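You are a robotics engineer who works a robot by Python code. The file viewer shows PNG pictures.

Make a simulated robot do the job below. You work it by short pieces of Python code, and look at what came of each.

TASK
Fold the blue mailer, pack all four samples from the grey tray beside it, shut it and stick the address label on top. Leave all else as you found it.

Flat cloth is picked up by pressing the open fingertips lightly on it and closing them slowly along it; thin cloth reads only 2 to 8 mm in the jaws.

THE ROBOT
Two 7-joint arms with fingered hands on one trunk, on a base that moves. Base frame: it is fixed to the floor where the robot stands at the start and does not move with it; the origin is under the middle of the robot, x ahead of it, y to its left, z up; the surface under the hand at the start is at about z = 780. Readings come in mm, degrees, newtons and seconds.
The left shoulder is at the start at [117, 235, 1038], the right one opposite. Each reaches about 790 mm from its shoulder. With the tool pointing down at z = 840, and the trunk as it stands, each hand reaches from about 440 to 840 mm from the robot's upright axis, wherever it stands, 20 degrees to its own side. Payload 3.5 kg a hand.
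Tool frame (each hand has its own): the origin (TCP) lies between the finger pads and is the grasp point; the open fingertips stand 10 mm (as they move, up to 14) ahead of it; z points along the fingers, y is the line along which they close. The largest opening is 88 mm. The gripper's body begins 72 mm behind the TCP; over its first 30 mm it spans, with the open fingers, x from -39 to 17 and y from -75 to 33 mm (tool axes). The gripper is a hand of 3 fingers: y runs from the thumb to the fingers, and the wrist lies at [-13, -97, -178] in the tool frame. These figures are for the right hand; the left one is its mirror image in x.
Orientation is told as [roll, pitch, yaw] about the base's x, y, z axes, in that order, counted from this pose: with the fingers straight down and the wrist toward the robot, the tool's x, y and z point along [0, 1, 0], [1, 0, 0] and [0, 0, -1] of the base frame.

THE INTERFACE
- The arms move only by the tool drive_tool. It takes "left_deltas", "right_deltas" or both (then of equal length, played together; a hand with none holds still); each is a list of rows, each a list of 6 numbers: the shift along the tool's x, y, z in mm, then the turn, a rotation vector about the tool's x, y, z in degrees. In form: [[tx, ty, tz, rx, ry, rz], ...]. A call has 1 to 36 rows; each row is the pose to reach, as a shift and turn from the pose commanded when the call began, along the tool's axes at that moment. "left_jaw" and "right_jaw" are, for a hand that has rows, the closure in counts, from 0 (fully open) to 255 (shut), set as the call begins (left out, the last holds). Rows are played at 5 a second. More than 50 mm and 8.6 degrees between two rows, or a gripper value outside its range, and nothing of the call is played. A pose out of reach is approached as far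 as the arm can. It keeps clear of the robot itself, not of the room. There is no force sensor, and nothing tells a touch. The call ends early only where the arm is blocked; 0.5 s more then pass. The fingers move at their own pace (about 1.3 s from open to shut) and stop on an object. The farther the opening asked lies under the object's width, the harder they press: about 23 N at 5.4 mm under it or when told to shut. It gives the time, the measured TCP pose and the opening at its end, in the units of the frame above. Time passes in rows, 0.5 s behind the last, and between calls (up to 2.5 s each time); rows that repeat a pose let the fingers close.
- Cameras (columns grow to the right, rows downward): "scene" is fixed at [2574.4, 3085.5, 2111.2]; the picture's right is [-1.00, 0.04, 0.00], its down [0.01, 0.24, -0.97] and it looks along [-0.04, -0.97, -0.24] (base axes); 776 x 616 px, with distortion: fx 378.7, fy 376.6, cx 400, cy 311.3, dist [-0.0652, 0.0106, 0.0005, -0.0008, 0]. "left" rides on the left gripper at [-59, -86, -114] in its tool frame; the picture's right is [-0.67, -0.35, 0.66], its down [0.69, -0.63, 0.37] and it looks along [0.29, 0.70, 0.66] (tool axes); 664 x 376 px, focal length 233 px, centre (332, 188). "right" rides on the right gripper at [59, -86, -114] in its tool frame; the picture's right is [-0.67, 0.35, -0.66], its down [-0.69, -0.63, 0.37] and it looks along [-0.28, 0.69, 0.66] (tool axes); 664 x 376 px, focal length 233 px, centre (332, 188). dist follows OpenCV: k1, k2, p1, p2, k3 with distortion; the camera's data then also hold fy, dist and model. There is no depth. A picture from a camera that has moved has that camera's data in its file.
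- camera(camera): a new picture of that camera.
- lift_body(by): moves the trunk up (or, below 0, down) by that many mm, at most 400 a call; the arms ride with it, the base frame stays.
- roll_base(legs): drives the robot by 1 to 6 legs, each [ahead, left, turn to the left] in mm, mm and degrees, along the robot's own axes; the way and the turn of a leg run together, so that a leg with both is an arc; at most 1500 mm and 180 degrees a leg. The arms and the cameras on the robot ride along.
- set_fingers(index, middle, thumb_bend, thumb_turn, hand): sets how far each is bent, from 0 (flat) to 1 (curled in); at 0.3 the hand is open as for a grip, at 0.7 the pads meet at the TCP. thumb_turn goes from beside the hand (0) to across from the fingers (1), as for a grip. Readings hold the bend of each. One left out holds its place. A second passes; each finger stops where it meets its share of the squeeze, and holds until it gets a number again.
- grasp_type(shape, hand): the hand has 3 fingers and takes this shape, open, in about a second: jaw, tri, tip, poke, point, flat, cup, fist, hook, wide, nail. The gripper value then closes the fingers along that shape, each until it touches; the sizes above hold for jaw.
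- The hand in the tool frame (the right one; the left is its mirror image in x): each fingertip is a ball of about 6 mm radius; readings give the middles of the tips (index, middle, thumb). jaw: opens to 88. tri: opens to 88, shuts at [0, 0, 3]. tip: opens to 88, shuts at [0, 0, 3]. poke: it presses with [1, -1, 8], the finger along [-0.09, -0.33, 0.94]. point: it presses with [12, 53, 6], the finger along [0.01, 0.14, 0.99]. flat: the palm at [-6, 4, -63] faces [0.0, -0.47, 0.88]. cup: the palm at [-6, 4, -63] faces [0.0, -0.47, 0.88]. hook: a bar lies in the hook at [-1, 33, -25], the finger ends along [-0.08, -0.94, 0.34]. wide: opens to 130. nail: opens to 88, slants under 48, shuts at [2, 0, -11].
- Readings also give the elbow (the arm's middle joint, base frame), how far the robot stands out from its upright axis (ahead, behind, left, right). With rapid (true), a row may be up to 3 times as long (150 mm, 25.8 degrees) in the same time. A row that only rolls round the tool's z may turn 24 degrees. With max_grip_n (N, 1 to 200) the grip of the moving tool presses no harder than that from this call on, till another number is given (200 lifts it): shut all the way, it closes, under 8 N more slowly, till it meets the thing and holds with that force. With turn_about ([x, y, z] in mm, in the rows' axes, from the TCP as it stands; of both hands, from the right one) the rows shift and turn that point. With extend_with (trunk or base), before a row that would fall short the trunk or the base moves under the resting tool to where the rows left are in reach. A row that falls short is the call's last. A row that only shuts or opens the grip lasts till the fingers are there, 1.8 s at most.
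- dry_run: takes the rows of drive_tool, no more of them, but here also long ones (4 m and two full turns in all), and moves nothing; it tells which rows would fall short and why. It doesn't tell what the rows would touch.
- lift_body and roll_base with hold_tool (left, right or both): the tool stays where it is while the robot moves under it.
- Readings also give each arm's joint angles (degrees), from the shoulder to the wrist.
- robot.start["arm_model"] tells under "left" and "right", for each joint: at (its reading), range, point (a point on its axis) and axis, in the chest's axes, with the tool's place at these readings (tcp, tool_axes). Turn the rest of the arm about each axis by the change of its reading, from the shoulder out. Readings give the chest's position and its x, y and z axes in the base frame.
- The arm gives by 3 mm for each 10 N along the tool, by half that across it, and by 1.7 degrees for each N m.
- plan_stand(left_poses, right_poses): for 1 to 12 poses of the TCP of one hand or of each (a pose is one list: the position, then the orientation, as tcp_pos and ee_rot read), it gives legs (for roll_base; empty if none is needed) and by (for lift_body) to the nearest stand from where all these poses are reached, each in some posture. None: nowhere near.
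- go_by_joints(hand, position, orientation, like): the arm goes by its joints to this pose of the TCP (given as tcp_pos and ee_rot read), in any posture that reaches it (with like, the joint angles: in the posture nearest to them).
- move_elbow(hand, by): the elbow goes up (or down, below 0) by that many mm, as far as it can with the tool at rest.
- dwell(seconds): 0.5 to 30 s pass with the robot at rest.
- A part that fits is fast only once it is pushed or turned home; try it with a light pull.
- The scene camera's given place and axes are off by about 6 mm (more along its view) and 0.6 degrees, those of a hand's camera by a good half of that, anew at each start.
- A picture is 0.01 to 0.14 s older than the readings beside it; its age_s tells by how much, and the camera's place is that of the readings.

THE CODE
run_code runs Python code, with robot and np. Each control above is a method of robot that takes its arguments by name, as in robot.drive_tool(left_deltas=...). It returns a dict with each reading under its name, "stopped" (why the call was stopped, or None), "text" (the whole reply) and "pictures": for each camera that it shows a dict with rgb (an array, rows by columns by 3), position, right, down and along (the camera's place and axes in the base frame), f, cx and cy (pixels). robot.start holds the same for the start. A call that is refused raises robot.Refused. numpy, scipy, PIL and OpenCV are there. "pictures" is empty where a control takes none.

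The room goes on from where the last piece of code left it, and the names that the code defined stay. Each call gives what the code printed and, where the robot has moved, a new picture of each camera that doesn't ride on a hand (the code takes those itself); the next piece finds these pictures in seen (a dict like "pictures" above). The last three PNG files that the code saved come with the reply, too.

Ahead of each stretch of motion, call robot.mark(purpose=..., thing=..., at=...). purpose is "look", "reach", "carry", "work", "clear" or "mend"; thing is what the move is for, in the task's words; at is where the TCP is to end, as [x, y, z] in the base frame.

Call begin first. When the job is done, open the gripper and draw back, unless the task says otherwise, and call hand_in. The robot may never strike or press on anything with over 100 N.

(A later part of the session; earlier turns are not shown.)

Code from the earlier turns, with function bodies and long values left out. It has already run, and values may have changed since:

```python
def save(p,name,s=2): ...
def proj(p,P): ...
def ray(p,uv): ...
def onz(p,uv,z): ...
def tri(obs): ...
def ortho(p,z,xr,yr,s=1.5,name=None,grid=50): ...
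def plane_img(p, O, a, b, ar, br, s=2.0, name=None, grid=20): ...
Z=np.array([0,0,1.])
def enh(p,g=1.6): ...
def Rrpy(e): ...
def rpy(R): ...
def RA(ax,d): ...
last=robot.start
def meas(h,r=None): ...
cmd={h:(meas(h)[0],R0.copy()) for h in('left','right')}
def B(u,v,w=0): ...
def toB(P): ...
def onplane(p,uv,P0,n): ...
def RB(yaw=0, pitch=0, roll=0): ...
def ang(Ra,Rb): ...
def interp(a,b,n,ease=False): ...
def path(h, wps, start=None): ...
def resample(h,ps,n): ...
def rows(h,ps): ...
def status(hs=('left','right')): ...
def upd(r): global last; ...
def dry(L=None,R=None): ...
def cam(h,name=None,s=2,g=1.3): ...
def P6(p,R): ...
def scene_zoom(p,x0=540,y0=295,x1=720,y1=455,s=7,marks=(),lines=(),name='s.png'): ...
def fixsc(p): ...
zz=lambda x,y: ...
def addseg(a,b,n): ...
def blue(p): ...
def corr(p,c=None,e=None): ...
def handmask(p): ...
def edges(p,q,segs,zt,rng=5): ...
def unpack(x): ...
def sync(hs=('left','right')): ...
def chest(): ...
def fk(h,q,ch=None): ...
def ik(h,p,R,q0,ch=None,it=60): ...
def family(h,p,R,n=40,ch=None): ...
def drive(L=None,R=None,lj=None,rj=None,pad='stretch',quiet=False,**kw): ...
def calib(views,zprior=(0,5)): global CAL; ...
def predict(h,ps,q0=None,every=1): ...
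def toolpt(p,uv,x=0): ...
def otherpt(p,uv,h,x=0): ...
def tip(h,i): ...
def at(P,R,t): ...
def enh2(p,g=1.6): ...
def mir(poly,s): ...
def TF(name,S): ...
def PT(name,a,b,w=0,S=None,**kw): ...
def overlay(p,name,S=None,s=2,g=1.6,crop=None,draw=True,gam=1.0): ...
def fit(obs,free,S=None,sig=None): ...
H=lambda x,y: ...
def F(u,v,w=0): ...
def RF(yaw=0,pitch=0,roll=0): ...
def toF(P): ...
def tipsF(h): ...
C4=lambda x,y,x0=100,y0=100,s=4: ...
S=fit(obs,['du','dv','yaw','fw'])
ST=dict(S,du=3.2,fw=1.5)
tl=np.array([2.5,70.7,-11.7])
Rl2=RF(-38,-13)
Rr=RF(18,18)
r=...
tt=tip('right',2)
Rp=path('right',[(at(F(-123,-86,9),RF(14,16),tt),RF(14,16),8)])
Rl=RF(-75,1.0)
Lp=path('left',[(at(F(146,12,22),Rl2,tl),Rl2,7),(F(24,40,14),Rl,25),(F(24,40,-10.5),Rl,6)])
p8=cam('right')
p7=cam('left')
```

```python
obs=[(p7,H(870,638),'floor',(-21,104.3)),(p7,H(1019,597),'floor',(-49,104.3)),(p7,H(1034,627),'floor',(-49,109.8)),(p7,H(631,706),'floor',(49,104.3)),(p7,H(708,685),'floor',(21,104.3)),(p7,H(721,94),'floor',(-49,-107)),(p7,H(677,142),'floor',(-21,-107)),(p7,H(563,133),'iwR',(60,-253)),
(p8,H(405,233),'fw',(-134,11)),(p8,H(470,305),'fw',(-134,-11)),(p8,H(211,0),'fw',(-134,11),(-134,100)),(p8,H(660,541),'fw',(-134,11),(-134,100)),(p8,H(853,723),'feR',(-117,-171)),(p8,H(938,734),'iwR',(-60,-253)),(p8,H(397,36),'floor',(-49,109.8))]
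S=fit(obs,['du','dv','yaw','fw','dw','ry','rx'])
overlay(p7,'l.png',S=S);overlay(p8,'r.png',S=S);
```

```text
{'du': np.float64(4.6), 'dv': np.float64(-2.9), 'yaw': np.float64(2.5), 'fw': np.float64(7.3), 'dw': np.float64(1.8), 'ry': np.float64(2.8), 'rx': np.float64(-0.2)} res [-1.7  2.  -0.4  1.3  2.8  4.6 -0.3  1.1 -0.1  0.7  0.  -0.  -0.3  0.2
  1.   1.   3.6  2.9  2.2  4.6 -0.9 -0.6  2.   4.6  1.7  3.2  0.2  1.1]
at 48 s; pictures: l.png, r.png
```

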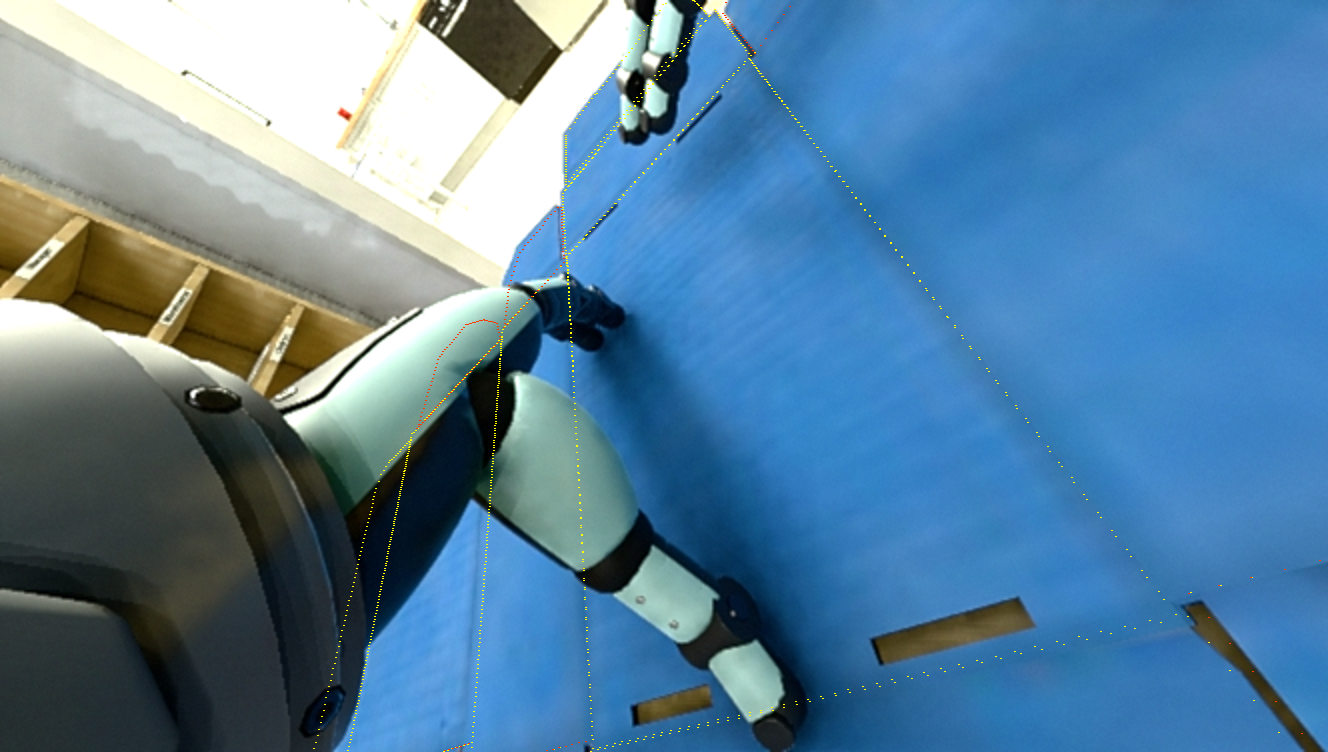

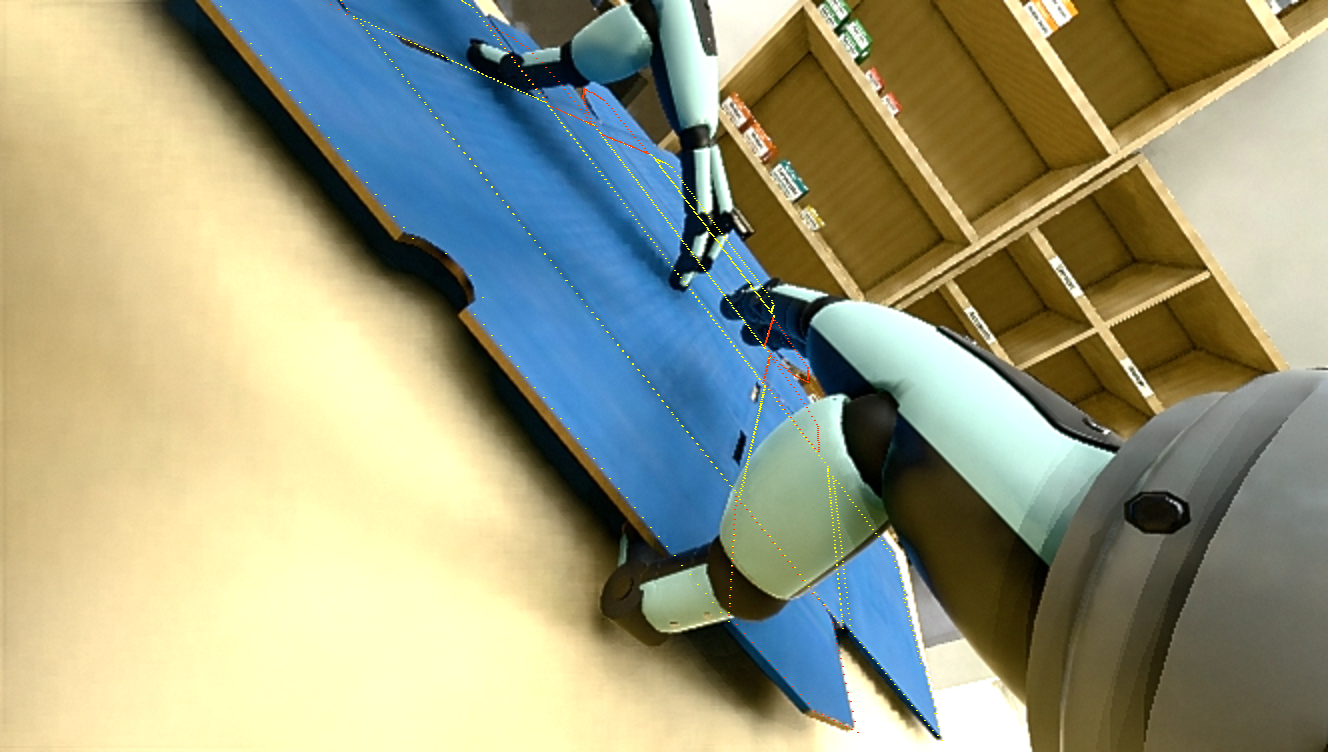

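```python
ST=dict(S,dw=0,ry=0,rx=0,du=5)
wps=[]
for a in np.linspace(20,110,13):
    k=(a-20)/90; R_=RF(13-10*k,16-8*k)
    wps.append((at(PT('fw',-66-54,-84,-8,fw=a),R_,tt),R_,12))
Rp=path('right',wps)
Lp=path('left',[(cmd['left'][0]-Z*3,None,1.5)])
r=dry(Lp,Rp)
if 'short' not in r['text']:
    robot.mark(purpose='work',thing='blue mailer',at=Rp[-1][0].tolist())
    drive(L=Lp,R=Rp,pad='hold'); print(tipsF('right'),tipsF('left'))
    p8=cam('right'); p7=cam('left'); overlay(p7,'l.png',S=dict(ST,fw=110));overlay(p8,'r.png',S=dict(ST,fw=110));
```

```text
every row is in reach
left fingertips at the last pose, as now bent (base frame): [[719.0, 33.0, 783.0], [734.0, 34.0, 783.0], [703.0, 174.0, 782.0]]
right fingertips at the last pose, as now bent (base frame): [[729.0, -13.0, 851.0], [736.0, -31.0, 847.0], [627.0, -16.0, 832.0]]
{"left joints allow a turn about the tool's z of": [30.0, -170.0], "right joints allow a turn about the tool's z of": [110.0, -50.0]}
t 50.7
left B [23.1 38.5 -6.5] err(B) [-2.8 -1.   7. ] aerr [0.  0.  0.5] w 129.5 tips [[39.0, -29.4, 6.2], [52.8, -26.3, 6.3], [1.5, 106.1, 5.7]] q [111.0, 53.0, -63.0, 64.0, 139.0, -86.0, -22.0] elb [461.0, 347.0, 909.0]
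right B [-17.4 -88.5  44.6] err(B) [-0.3 -0.9 -0. ] aerr [ 0.5 -0.   0.2] w 90.9 tips [[54.6, -73.1, 70.8], [63.7, -89.5, 67.4], [-47.4, -92.0, 51.9]] q [140.0, 50.0, -92.0, 102.0, -140.0, 91.0, -116.0] elb [448.0, -302.0, 1028.0]
[[46.4, -72.3, 70.8], [54.9, -89.1, 67.4], [-56.2, -86.7, 51.9]] [[32.8, -28.0, 6.2], [46.7, -25.5, 6.3], [1.3, 109.1, 5.7]]
at 51 s; pictures: scene, l.png, r.png
```

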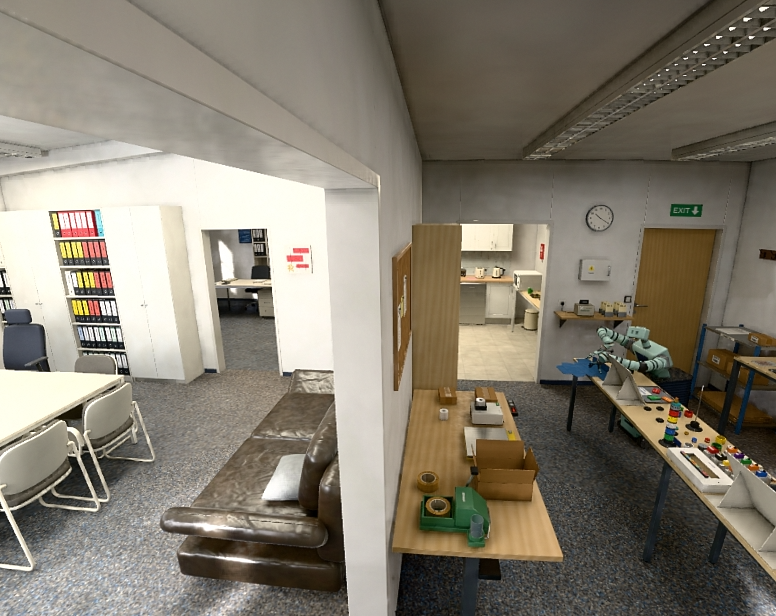

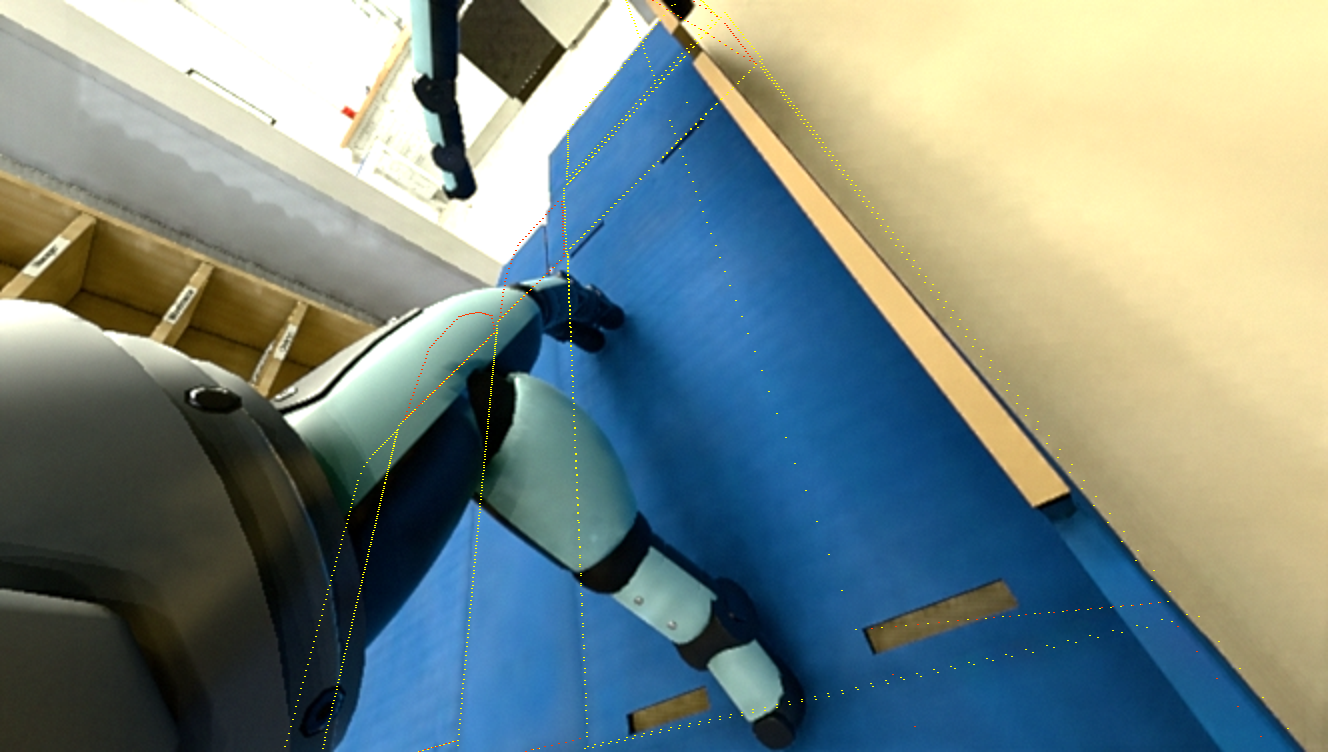

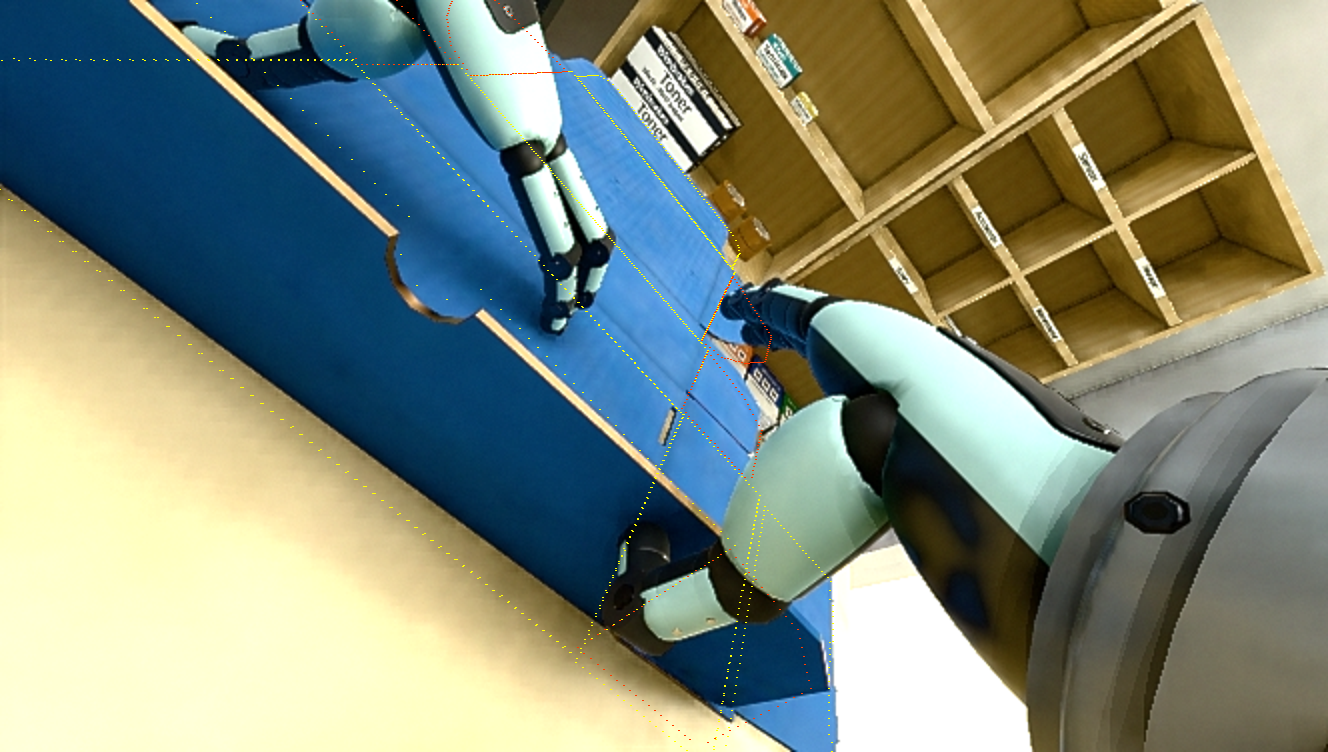

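```python
obs=[(p7,H(863,628),'floor',(-21,104.3)),(p7,H(1003,578),'floor',(-49,104.3)),(p7,H(1019,607),'floor',(-49,109.8)),(p7,H(627,714),'floor',(49,104.3)),(p7,H(706,686),'floor',(21,104.3)),(p7,H(704,116),'floor',(-49,-107)),(p7,H(662,162),'floor',(-21,-107)),(p7,H(549,155),'iwR',(60,-253)),(p7,H(1034,508),'fw',(-134,109)),(p7,H(692,61),'fw',(-134,11)),
(p8,H(399,233),'fw',(-134,11)),(p8,H(484,308),'fw',(-134,-11)),(p8,H(143,0),'fw',(-134,11),(-134,100)),(p8,H(720,526),'fw',(-134,11),(-134,100)),(p8,H(829,690),'feR',(-69,-168)),(p8,H(0,187),'fw',(-66,-100,-2),(-66,100,-2)),(p8,H(560,594),'fw',(-66,-100,-2),(-66,100,-2)),(p8,H(676,408),'floor',(49,-107))]
S=fit(obs,['du','dv','yaw','fw'],dict(ST,fw=95))
overlay(p7,'l.png',S=S);overlay(p8,'r.png',S=S);
print(last['right_fingertips'])
```

```text
{'du': np.float64(14.0), 'dv': np.float64(-2.8), 'yaw': np.float64(6.4), 'fw': np.float64(94.2)} res [ -0.6   1.6   0.2   0.3   3.    2.3  -1.3   2.6  -0.7   1.7  -1.5   2.
  -1.9   1.2  -1.7   1.6  -4.1  -8.6  -2.   -0.9  -0.3   0.1  -1.1   0.4
   0.4  -0.4 -57.7  -0.2  -1.2  -1.6  -1.3  -0.9]
[[8.4, 76.0, -15.7], [-8.8, 83.0, -11.4], [-0.5, -28.9, -11.4]]
at 51 s; pictures: l.png, r.png
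```

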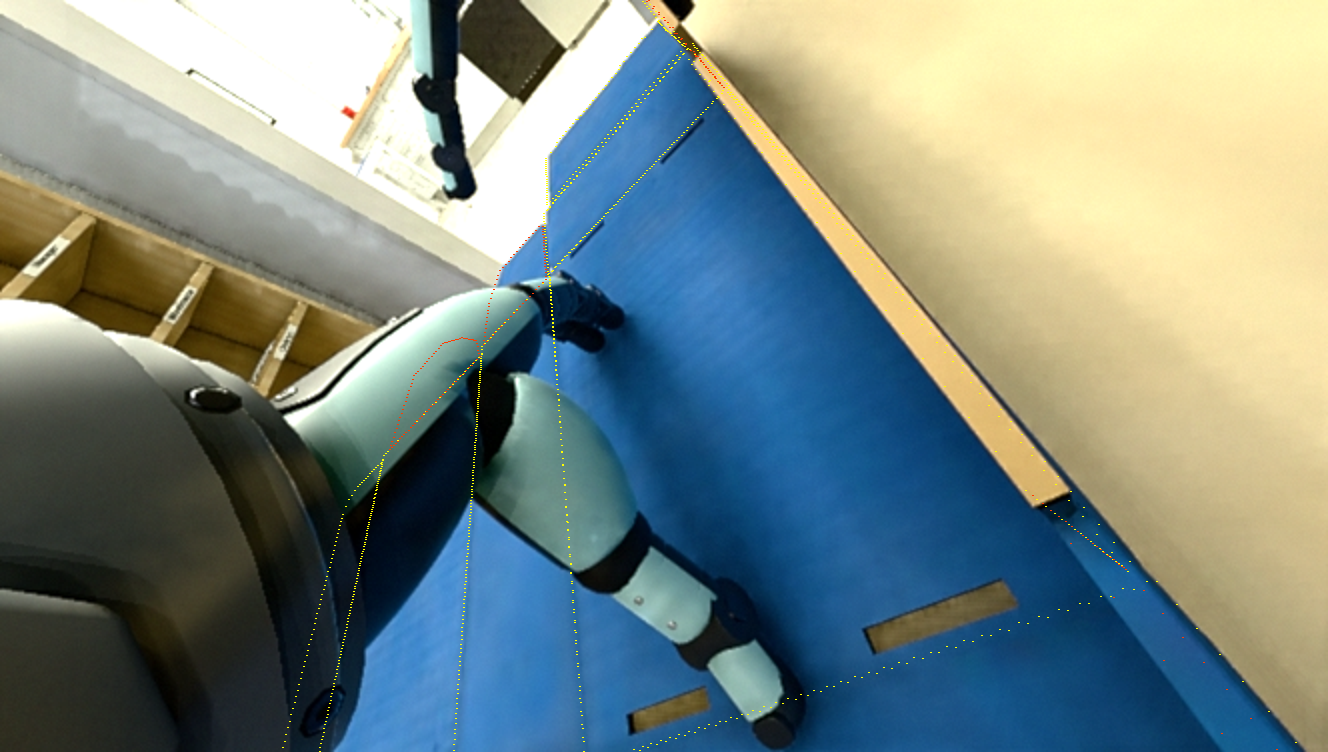

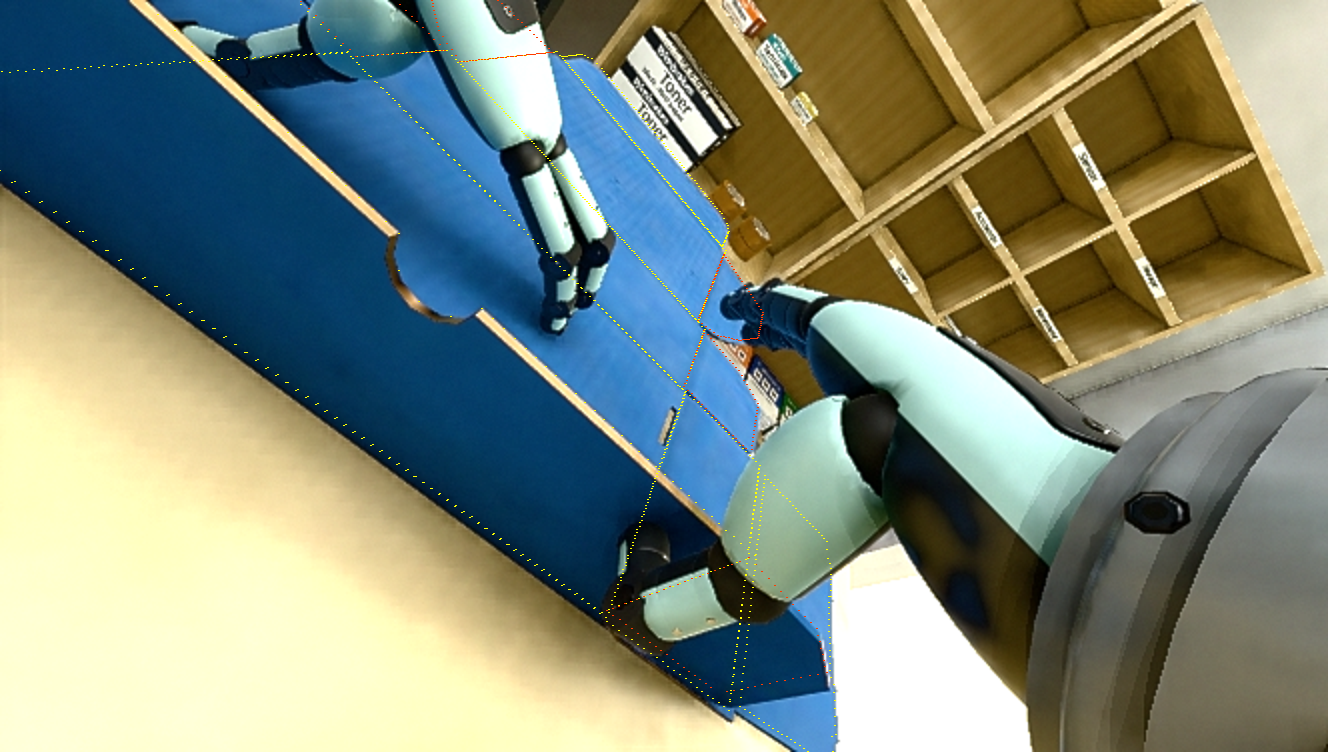

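```python
obs[-4]=(p8,H(829,690),'feR',(-117,-171))
ST=fit(obs,['du','dv','yaw','fw'],S)
print(tipsF('right'))
def arcpath(h,panel,a0,a1,n,pt,Rf,t,key=None,v=14):
    wps=[]
    for k,a in zip(np.linspace(0,1,n+1)[1:],np.linspace(a0,a1,n+1)[1:]):
        R_=Rf(k); wps.append((at(PT(panel,*(pt(k) if callable(pt) else pt),**{key or panel:a}),R_,t),R_,v))
    return wps
tt=np.array([0,-28.5,-11.4])
Rp=path('right',arcpath('right','fw',97,138,6,(-66-55,-82,-8),lambda k:RF(0-2*k,8-2*k),tt))
robot.mark(purpose='work',thing='blue mailer',at=Rp[-1][0].tolist())
drive(R=Rp); print(tipsF('right'),tipsF('left'),last['right_fingertips'])
p8=cam('right'); p7=cam('left'); overlay(p7,'l.png',S=dict(ST,fw=135));overlay(p8,'r.png',S=dict(ST,fw=135));
```

```text
{'du': np.float64(12.9), 'dv': np.float64(-3.1), 'yaw': np.float64(5.8), 'fw': np.float64(94.3)} res [-0.6  1.8  0.7  1.5  3.5  3.7 -1.6  1.  -1.   0.8  0.6  0.1 -0.1 -0.5
 -0.1 -0.6 -3.4 -4.2 -0.1 -2.2 -2.8 -0.1 -3.5  0.7  0.7  2.2 -1.8 -4.4
 -1.   1.  -1.3  1. ]
[[34.4, -73.9, 70.8], [41.9, -91.1, 67.4], [-68.9, -82.4, 51.9]]
{"right joints allow a turn about the tool's z of": [80.0, -40.0]}
t 52.4
right B [ 19.8 -85.4  33.4] err(B) [-1.2  0.3  0.8] aerr [0.2 0.1 0.1] w 90.7 tips [[93.0, -72.0, 56.9], [101.6, -88.7, 53.2], [-10.0, -88.0, 41.8]] q [137.0, 47.0, -92.0, 92.0, -138.0, 88.0, -121.0] elb [454.0, -288.0, 1015.0]
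[[72.8, -76.7, 56.9], [79.6, -94.1, 53.2], [-31.4, -82.1, 41.8]] [[22.8, -28.6, 7.1], [37.7, -25.3, 7.1], [-0.4, 110.1, 5.6]] [[8.4, 76.0, -15.7], [-8.8, 83.0, -11.4], [-0.5, -28.9, -11.4]]
at 52 s; pictures: scene, l.png, r.png
```

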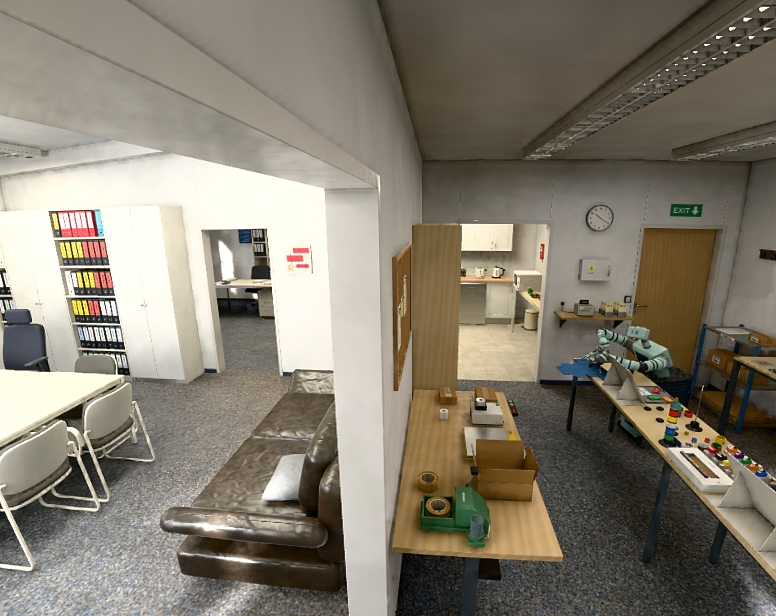

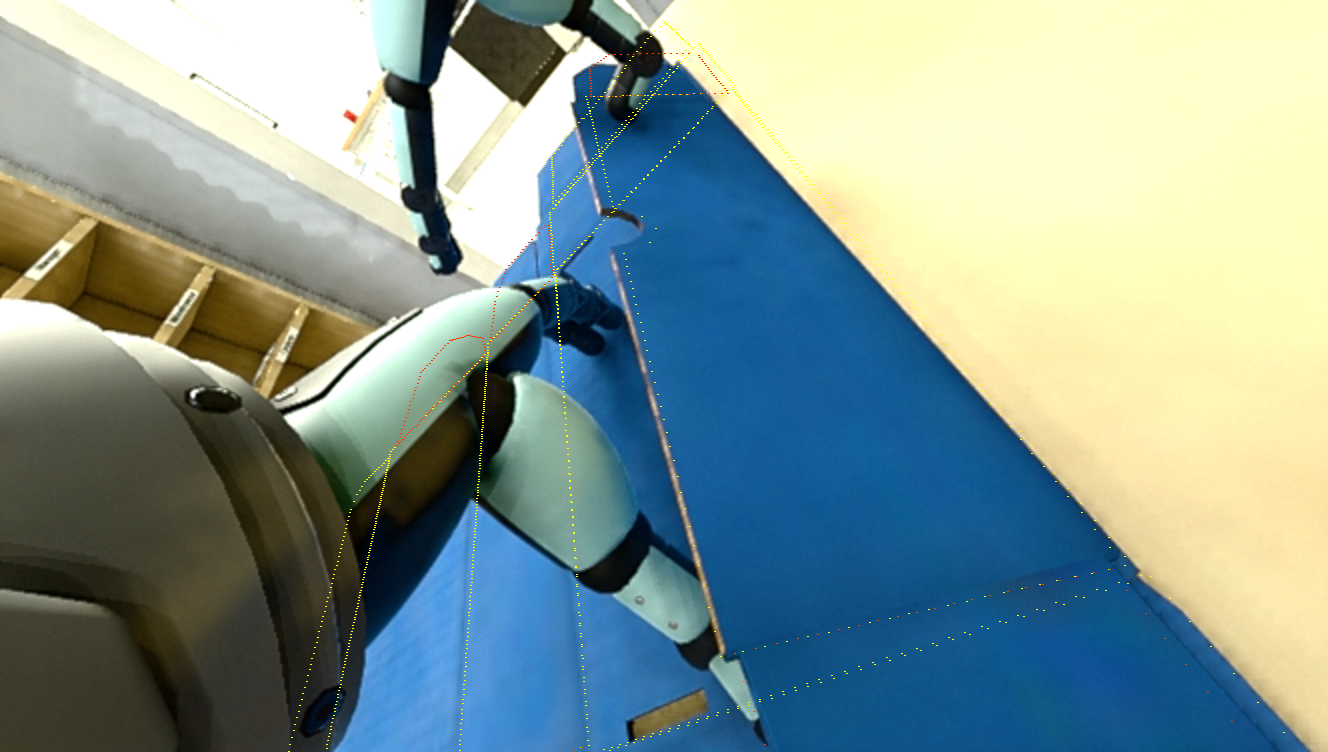

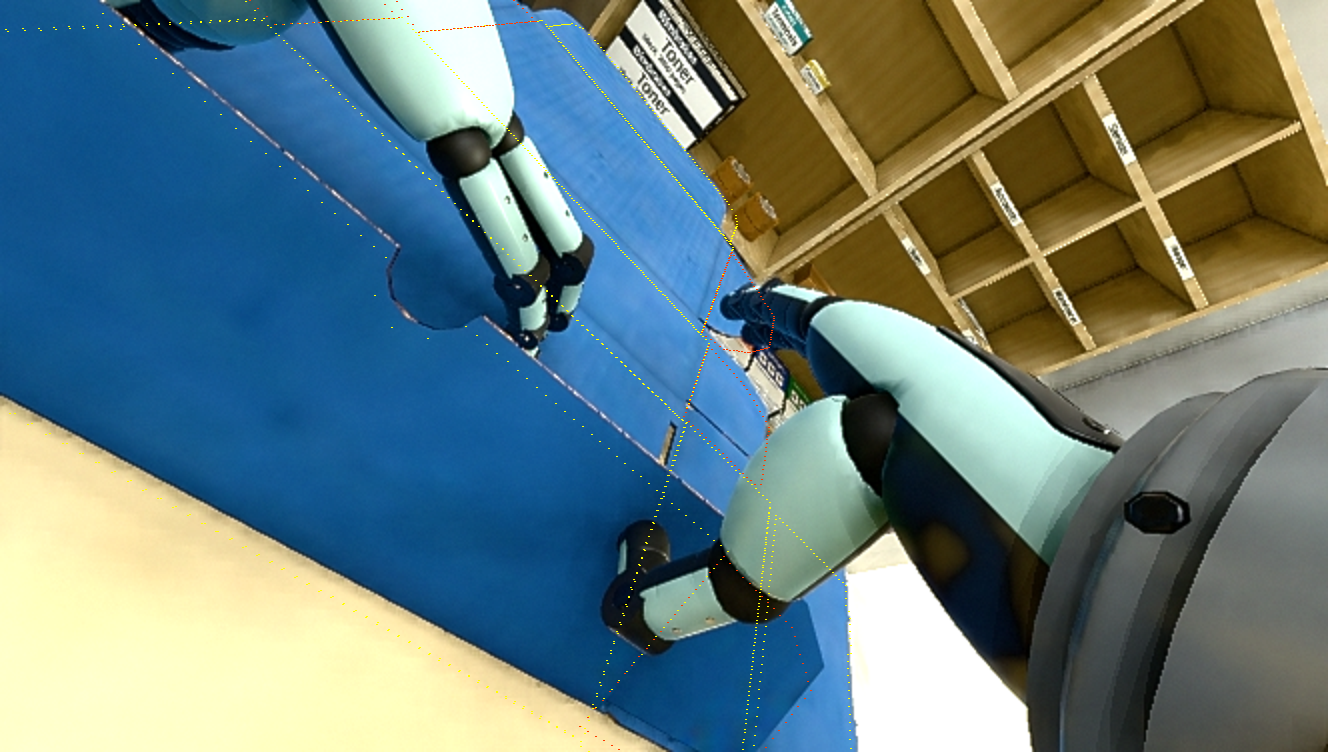

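```python
obs=[(p7,H(626,721),'floor',(49,104.3)),(p7,H(705,689),'floor',(21,104.3)),(p7,H(538,174),'iwR',(60,-253)),(p7,H(721,657),'fw',(-134,109)),(p7,H(611,254),'fw',(-134,11)),(p7,H(601,214),'fw',(-134,-11)),(p7,H(572,101),'fw',(-134,-109)),(p7,H(800,199),'fw',(-66,-100,-2),(-66,100,-2)),(p7,H(1100,530),'fw',(-66,-100,-2),(-66,100,-2)),
(p8,H(400,244),'fw',(-134,11)),(p8,H(486,315),'fw',(-134,-11)),(p8,H(823,665),'feR',(-117,-171)),(p8,H(0,394),'fw',(-66,-100,-2),(-66,100,-2)),(p8,H(600,705),'fw',(-66,-100,-2),(-66,100,-2)),(p8,H(676,422),'floor',(49,-107))]
ST=fit(obs,['du','dv','yaw','fw'],dict(ST,fw=130))
Rp=path('right',arcpath('right','fw',128,82,5,(-66-53,-82,-8),lambda k:RF(-3,6),tt))
robot.mark(purpose='clear',thing='blue mailer',at=Rp[-1][0].tolist())
drive(R=Rp); print(tipsF('right'),tipsF('left'),last['right_fingertips'])
p8=cam('right'); p7=cam('left'); overlay(p7,'l.png',S=dict(ST,fw=90));overlay(p8,'r.png',S=dict(ST,fw=90));
```

```text
{'du': np.float64(18.3), 'dv': np.float64(-1.8), 'yaw': np.float64(8.0), 'fw': np.float64(131.5)} res [-0.1  0.8 -0.5  0.2  0.9 -0.2 -1.8 -3.  -0.2 -1.  -0.5 -0.8 -0.5  1.6
  0.7 -0.8 -1.6  1.1 -4.  -0.6 -2.8 -2.9 -1.8  1.4 -1.8  1.6]
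{"right joints allow a turn about the tool's z of": [110.0, -50.0]}
t 54.5
right B [-19.4 -94.   40.5] err(B) [ 1.  -2.4 -1.7] aerr [ 0.2 -0.1 -0.1] w 89.5 tips [[53.5, -79.4, 64.2], [62.4, -95.9, 60.6], [-48.8, -95.3, 49.5]] q [140.0, 50.0, -92.0, 102.0, -138.0, 92.0, -117.0] elb [446.0, -303.0, 1025.0]
[[24.1, -81.8, 64.2], [30.5, -99.3, 60.6], [-79.5, -83.2, 49.5]] [[16.4, -29.7, 6.7], [30.8, -28.3, 6.5], [-1.4, 109.8, 5.2]] [[8.4, 76.0, -15.7], [-8.8, 83.0, -11.4], [1.3, -28.3, -12.1]]
at 54 s; pictures: scene, l.png, r.png
```

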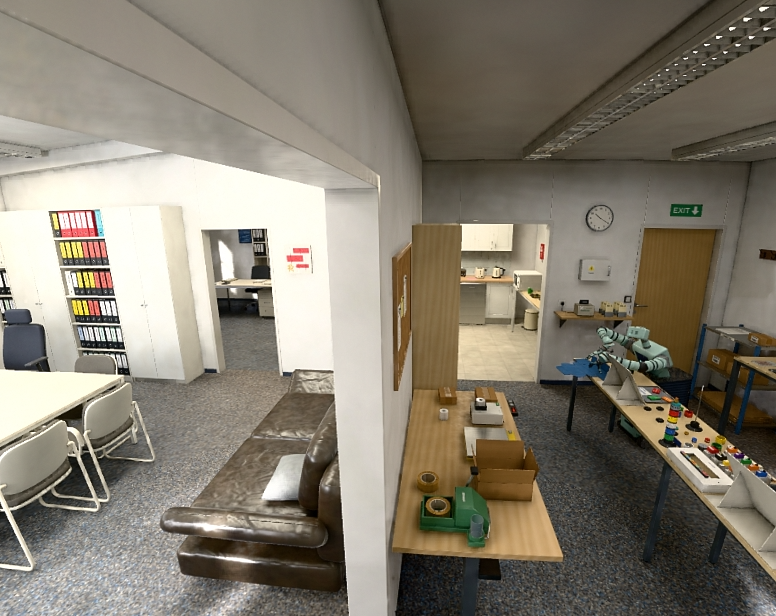

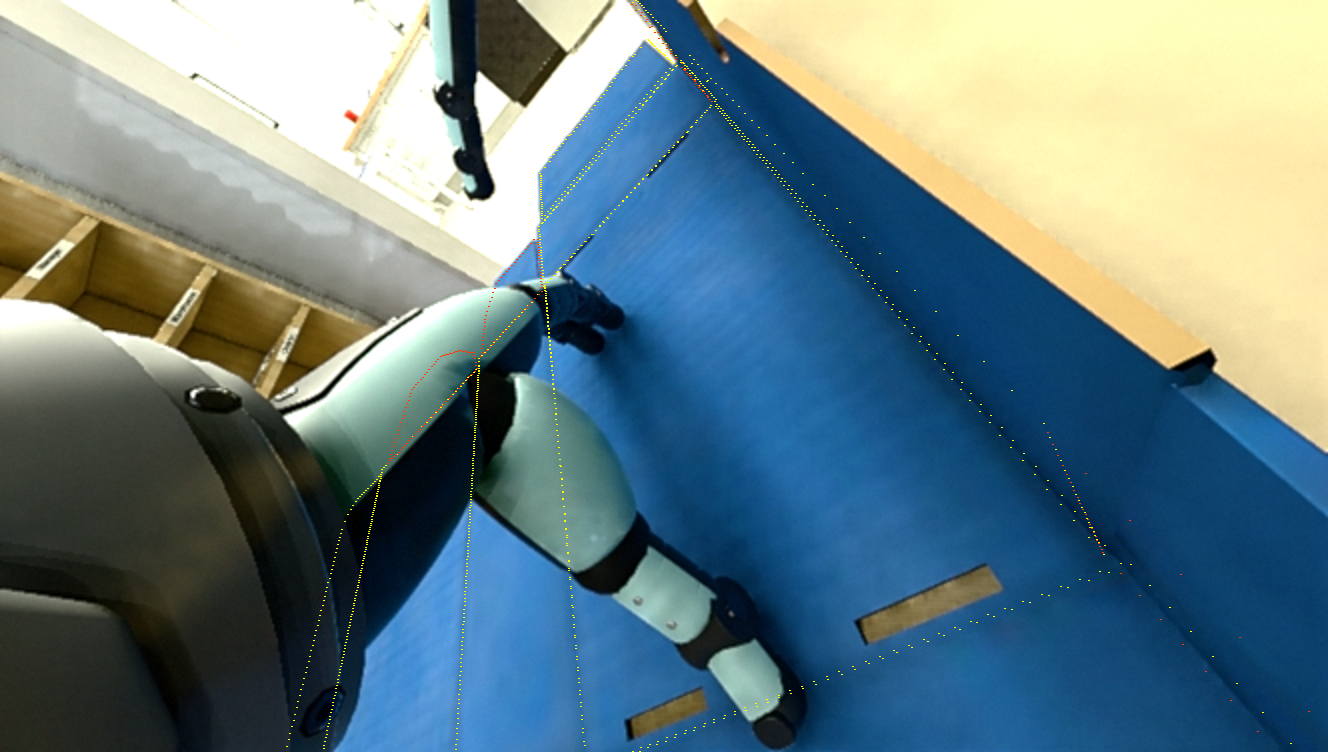

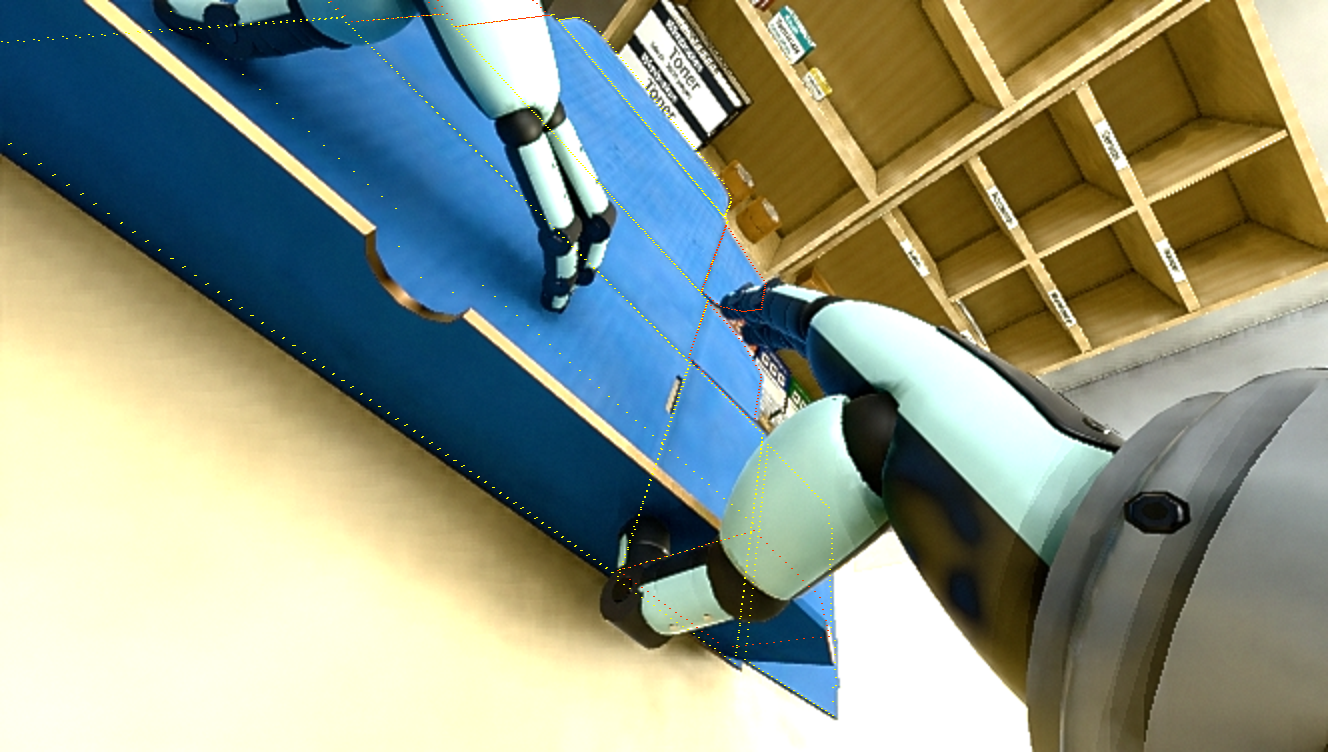

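```python
def fwobs(p7,p8): pass
obs=[(p7,H(854,620),'floor',(-21,104.3)),(p7,H(988,564),'floor',(-49,104.3)),(p7,H(625,719),'floor',(49,104.3)),(p7,H(704,687),'floor',(21,104.3)),(p7,H(540,173),'iwR',(60,-253)),(p7,H(1171,370),'fw',(-134,109)),(p7,H(718,29),'fw',(-134,11)),
(p8,H(376,231),'fw',(-134,11)),(p8,H(471,308),'fw',(-134,-11)),(p8,H(836,717),'iwR',(-60,-253)),(p8,H(0,155),'fw',(-66,-100,-2),(-66,100,-2)),(p8,H(600,580),'fw',(-66,-100,-2),(-66,100,-2))]
ST=fit(obs,['du','dv','yaw','fw'],dict(ST,fw=82))
Rp=path('right',arcpath('right','fw',80,55,3,(-66-53,-82,-8),lambda k:RF(-3,6),tt))
drive(R=Rp); print(tipsF('right'),tipsF('left'),last['right_fingertips'])
p8=cam('right'); p7=cam('left'); overlay(p7,'l.png',S=dict(ST,fw=70));overlay(p8,'r.png',S=dict(ST,fw=70));
```

```text
{'du': np.float64(17.7), 'dv': np.float64(-1.8), 'yaw': np.float64(8.0), 'fw': np.float64(84.1)} res [ 1.   1.4  1.   1.   0.4  0.8  0.1  0.1  0.2 -0.3 -2.9 -3.5 -0.2 -2.
 -4.1 -3.8 -4.3 -2.  -1.7  0.1 -1.4 -2.8]
{"right joints allow a turn about the tool's z of": [290.0, -50.0]}
t 55.4
right B [-43.6 -97.   27.8] err(B) [-1.  -2.4 -2.2] aerr [ 0.2 -0.1 -0.1] w 88.9 tips [[29.3, -82.4, 51.5], [38.2, -98.9, 47.9], [-71.5, -98.2, 36.7]] q [140.0, 51.0, -93.0, 108.0, -140.0, 94.0, -113.0] elb [446.0, -304.0, 1028.0]
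[[0.3, -81.4, 51.5], [6.8, -98.9, 47.9], [-101.8, -83.1, 36.7]] [[18.0, -28.9, 6.6], [32.4, -27.5, 6.4], [-0.3, 110.6, 5.1]] [[8.4, 76.0, -15.7], [-8.8, 83.0, -11.4], [1.2, -26.8, -11.8]]
at 55 s; pictures: scene, l.png, r.png
```

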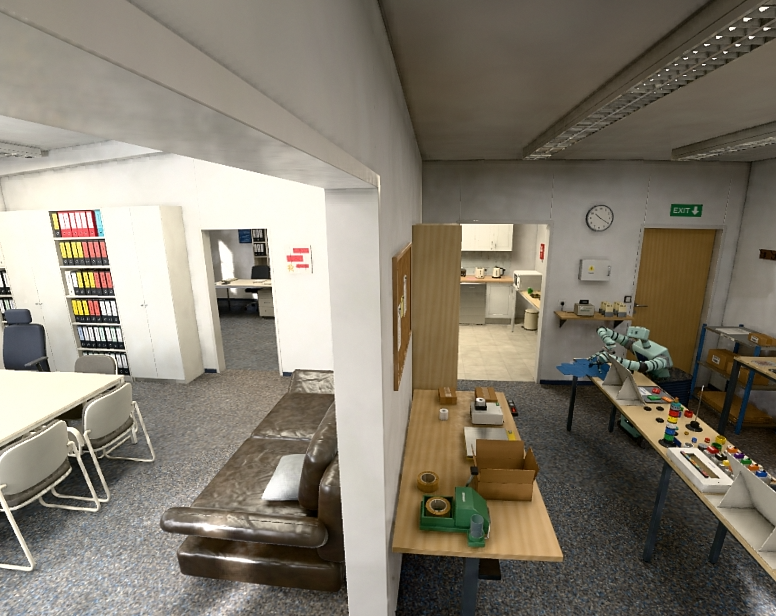

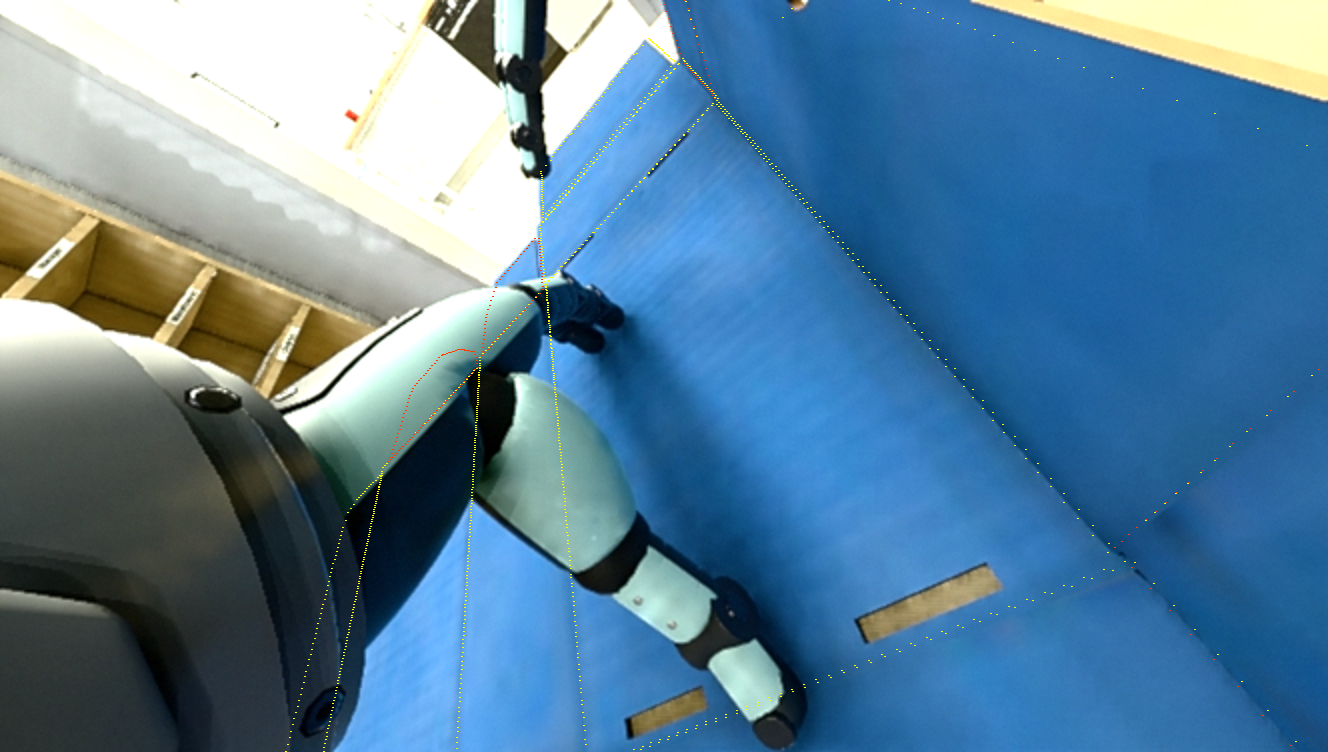

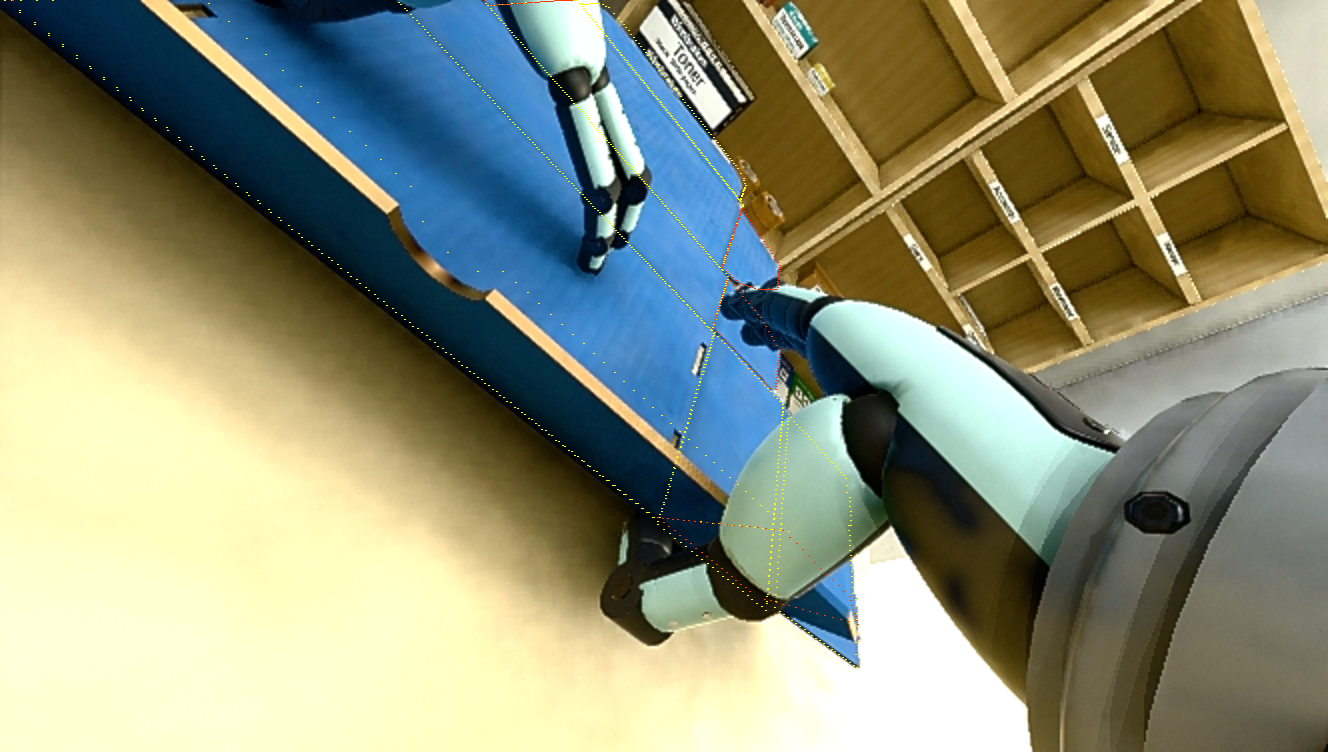

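```python
obs=[(p7,H(854,620),'floor',(-21,104.3)),(p7,H(988,564),'floor',(-49,104.3)),(p7,H(625,719),'floor',(49,104.3)),(p7,H(704,687),'floor',(21,104.3)),(p7,H(644,42),'iwR',(-60,-253)),(p7,H(972,2),'fw',(-134,11),(-134,109)),(p7,H(1326,99),'fw',(-134,11),(-134,109)),
(p8,H(400,206),'fw',(-134,11)),(p8,H(493,289),'fw',(-134,-11)),(p8,H(858,664),'iwR',(-60,-253)),(p8,H(10,0),'fw',(-66,-100,-2),(-66,100,-2)),(p8,H(600,486),'fw',(-66,-100,-2),(-66,100,-2))]
ST=fit(obs,['du','dv','yaw','fw'],dict(ST,fw=65))
R_,t_=TF('fw',ST); p,R=meas('right'); print(R_.T@(p+R@tip('right',2)-t_))
overlay(p8,'r.png',crop=(250,190,400,330),s=8,g=2.2,draw=False,gam=0.7);
```

```text
{'du': np.float64(18.6), 'dv': np.float64(-2.1), 'yaw': np.float64(8.3), 'fw': np.float64(65.9)} res [-0.  -0.2 -0.7 -1.   0.1  0.1 -0.3 -0.9  0.9 -0.5  0.4  0.  -1.2 -1.2
  0.1 -0.6 -0.5 -0.3  2.5 -3.1]
[-115.54320238  -82.09945888  -19.38495325]
at 55 s; pictures: r.png
```

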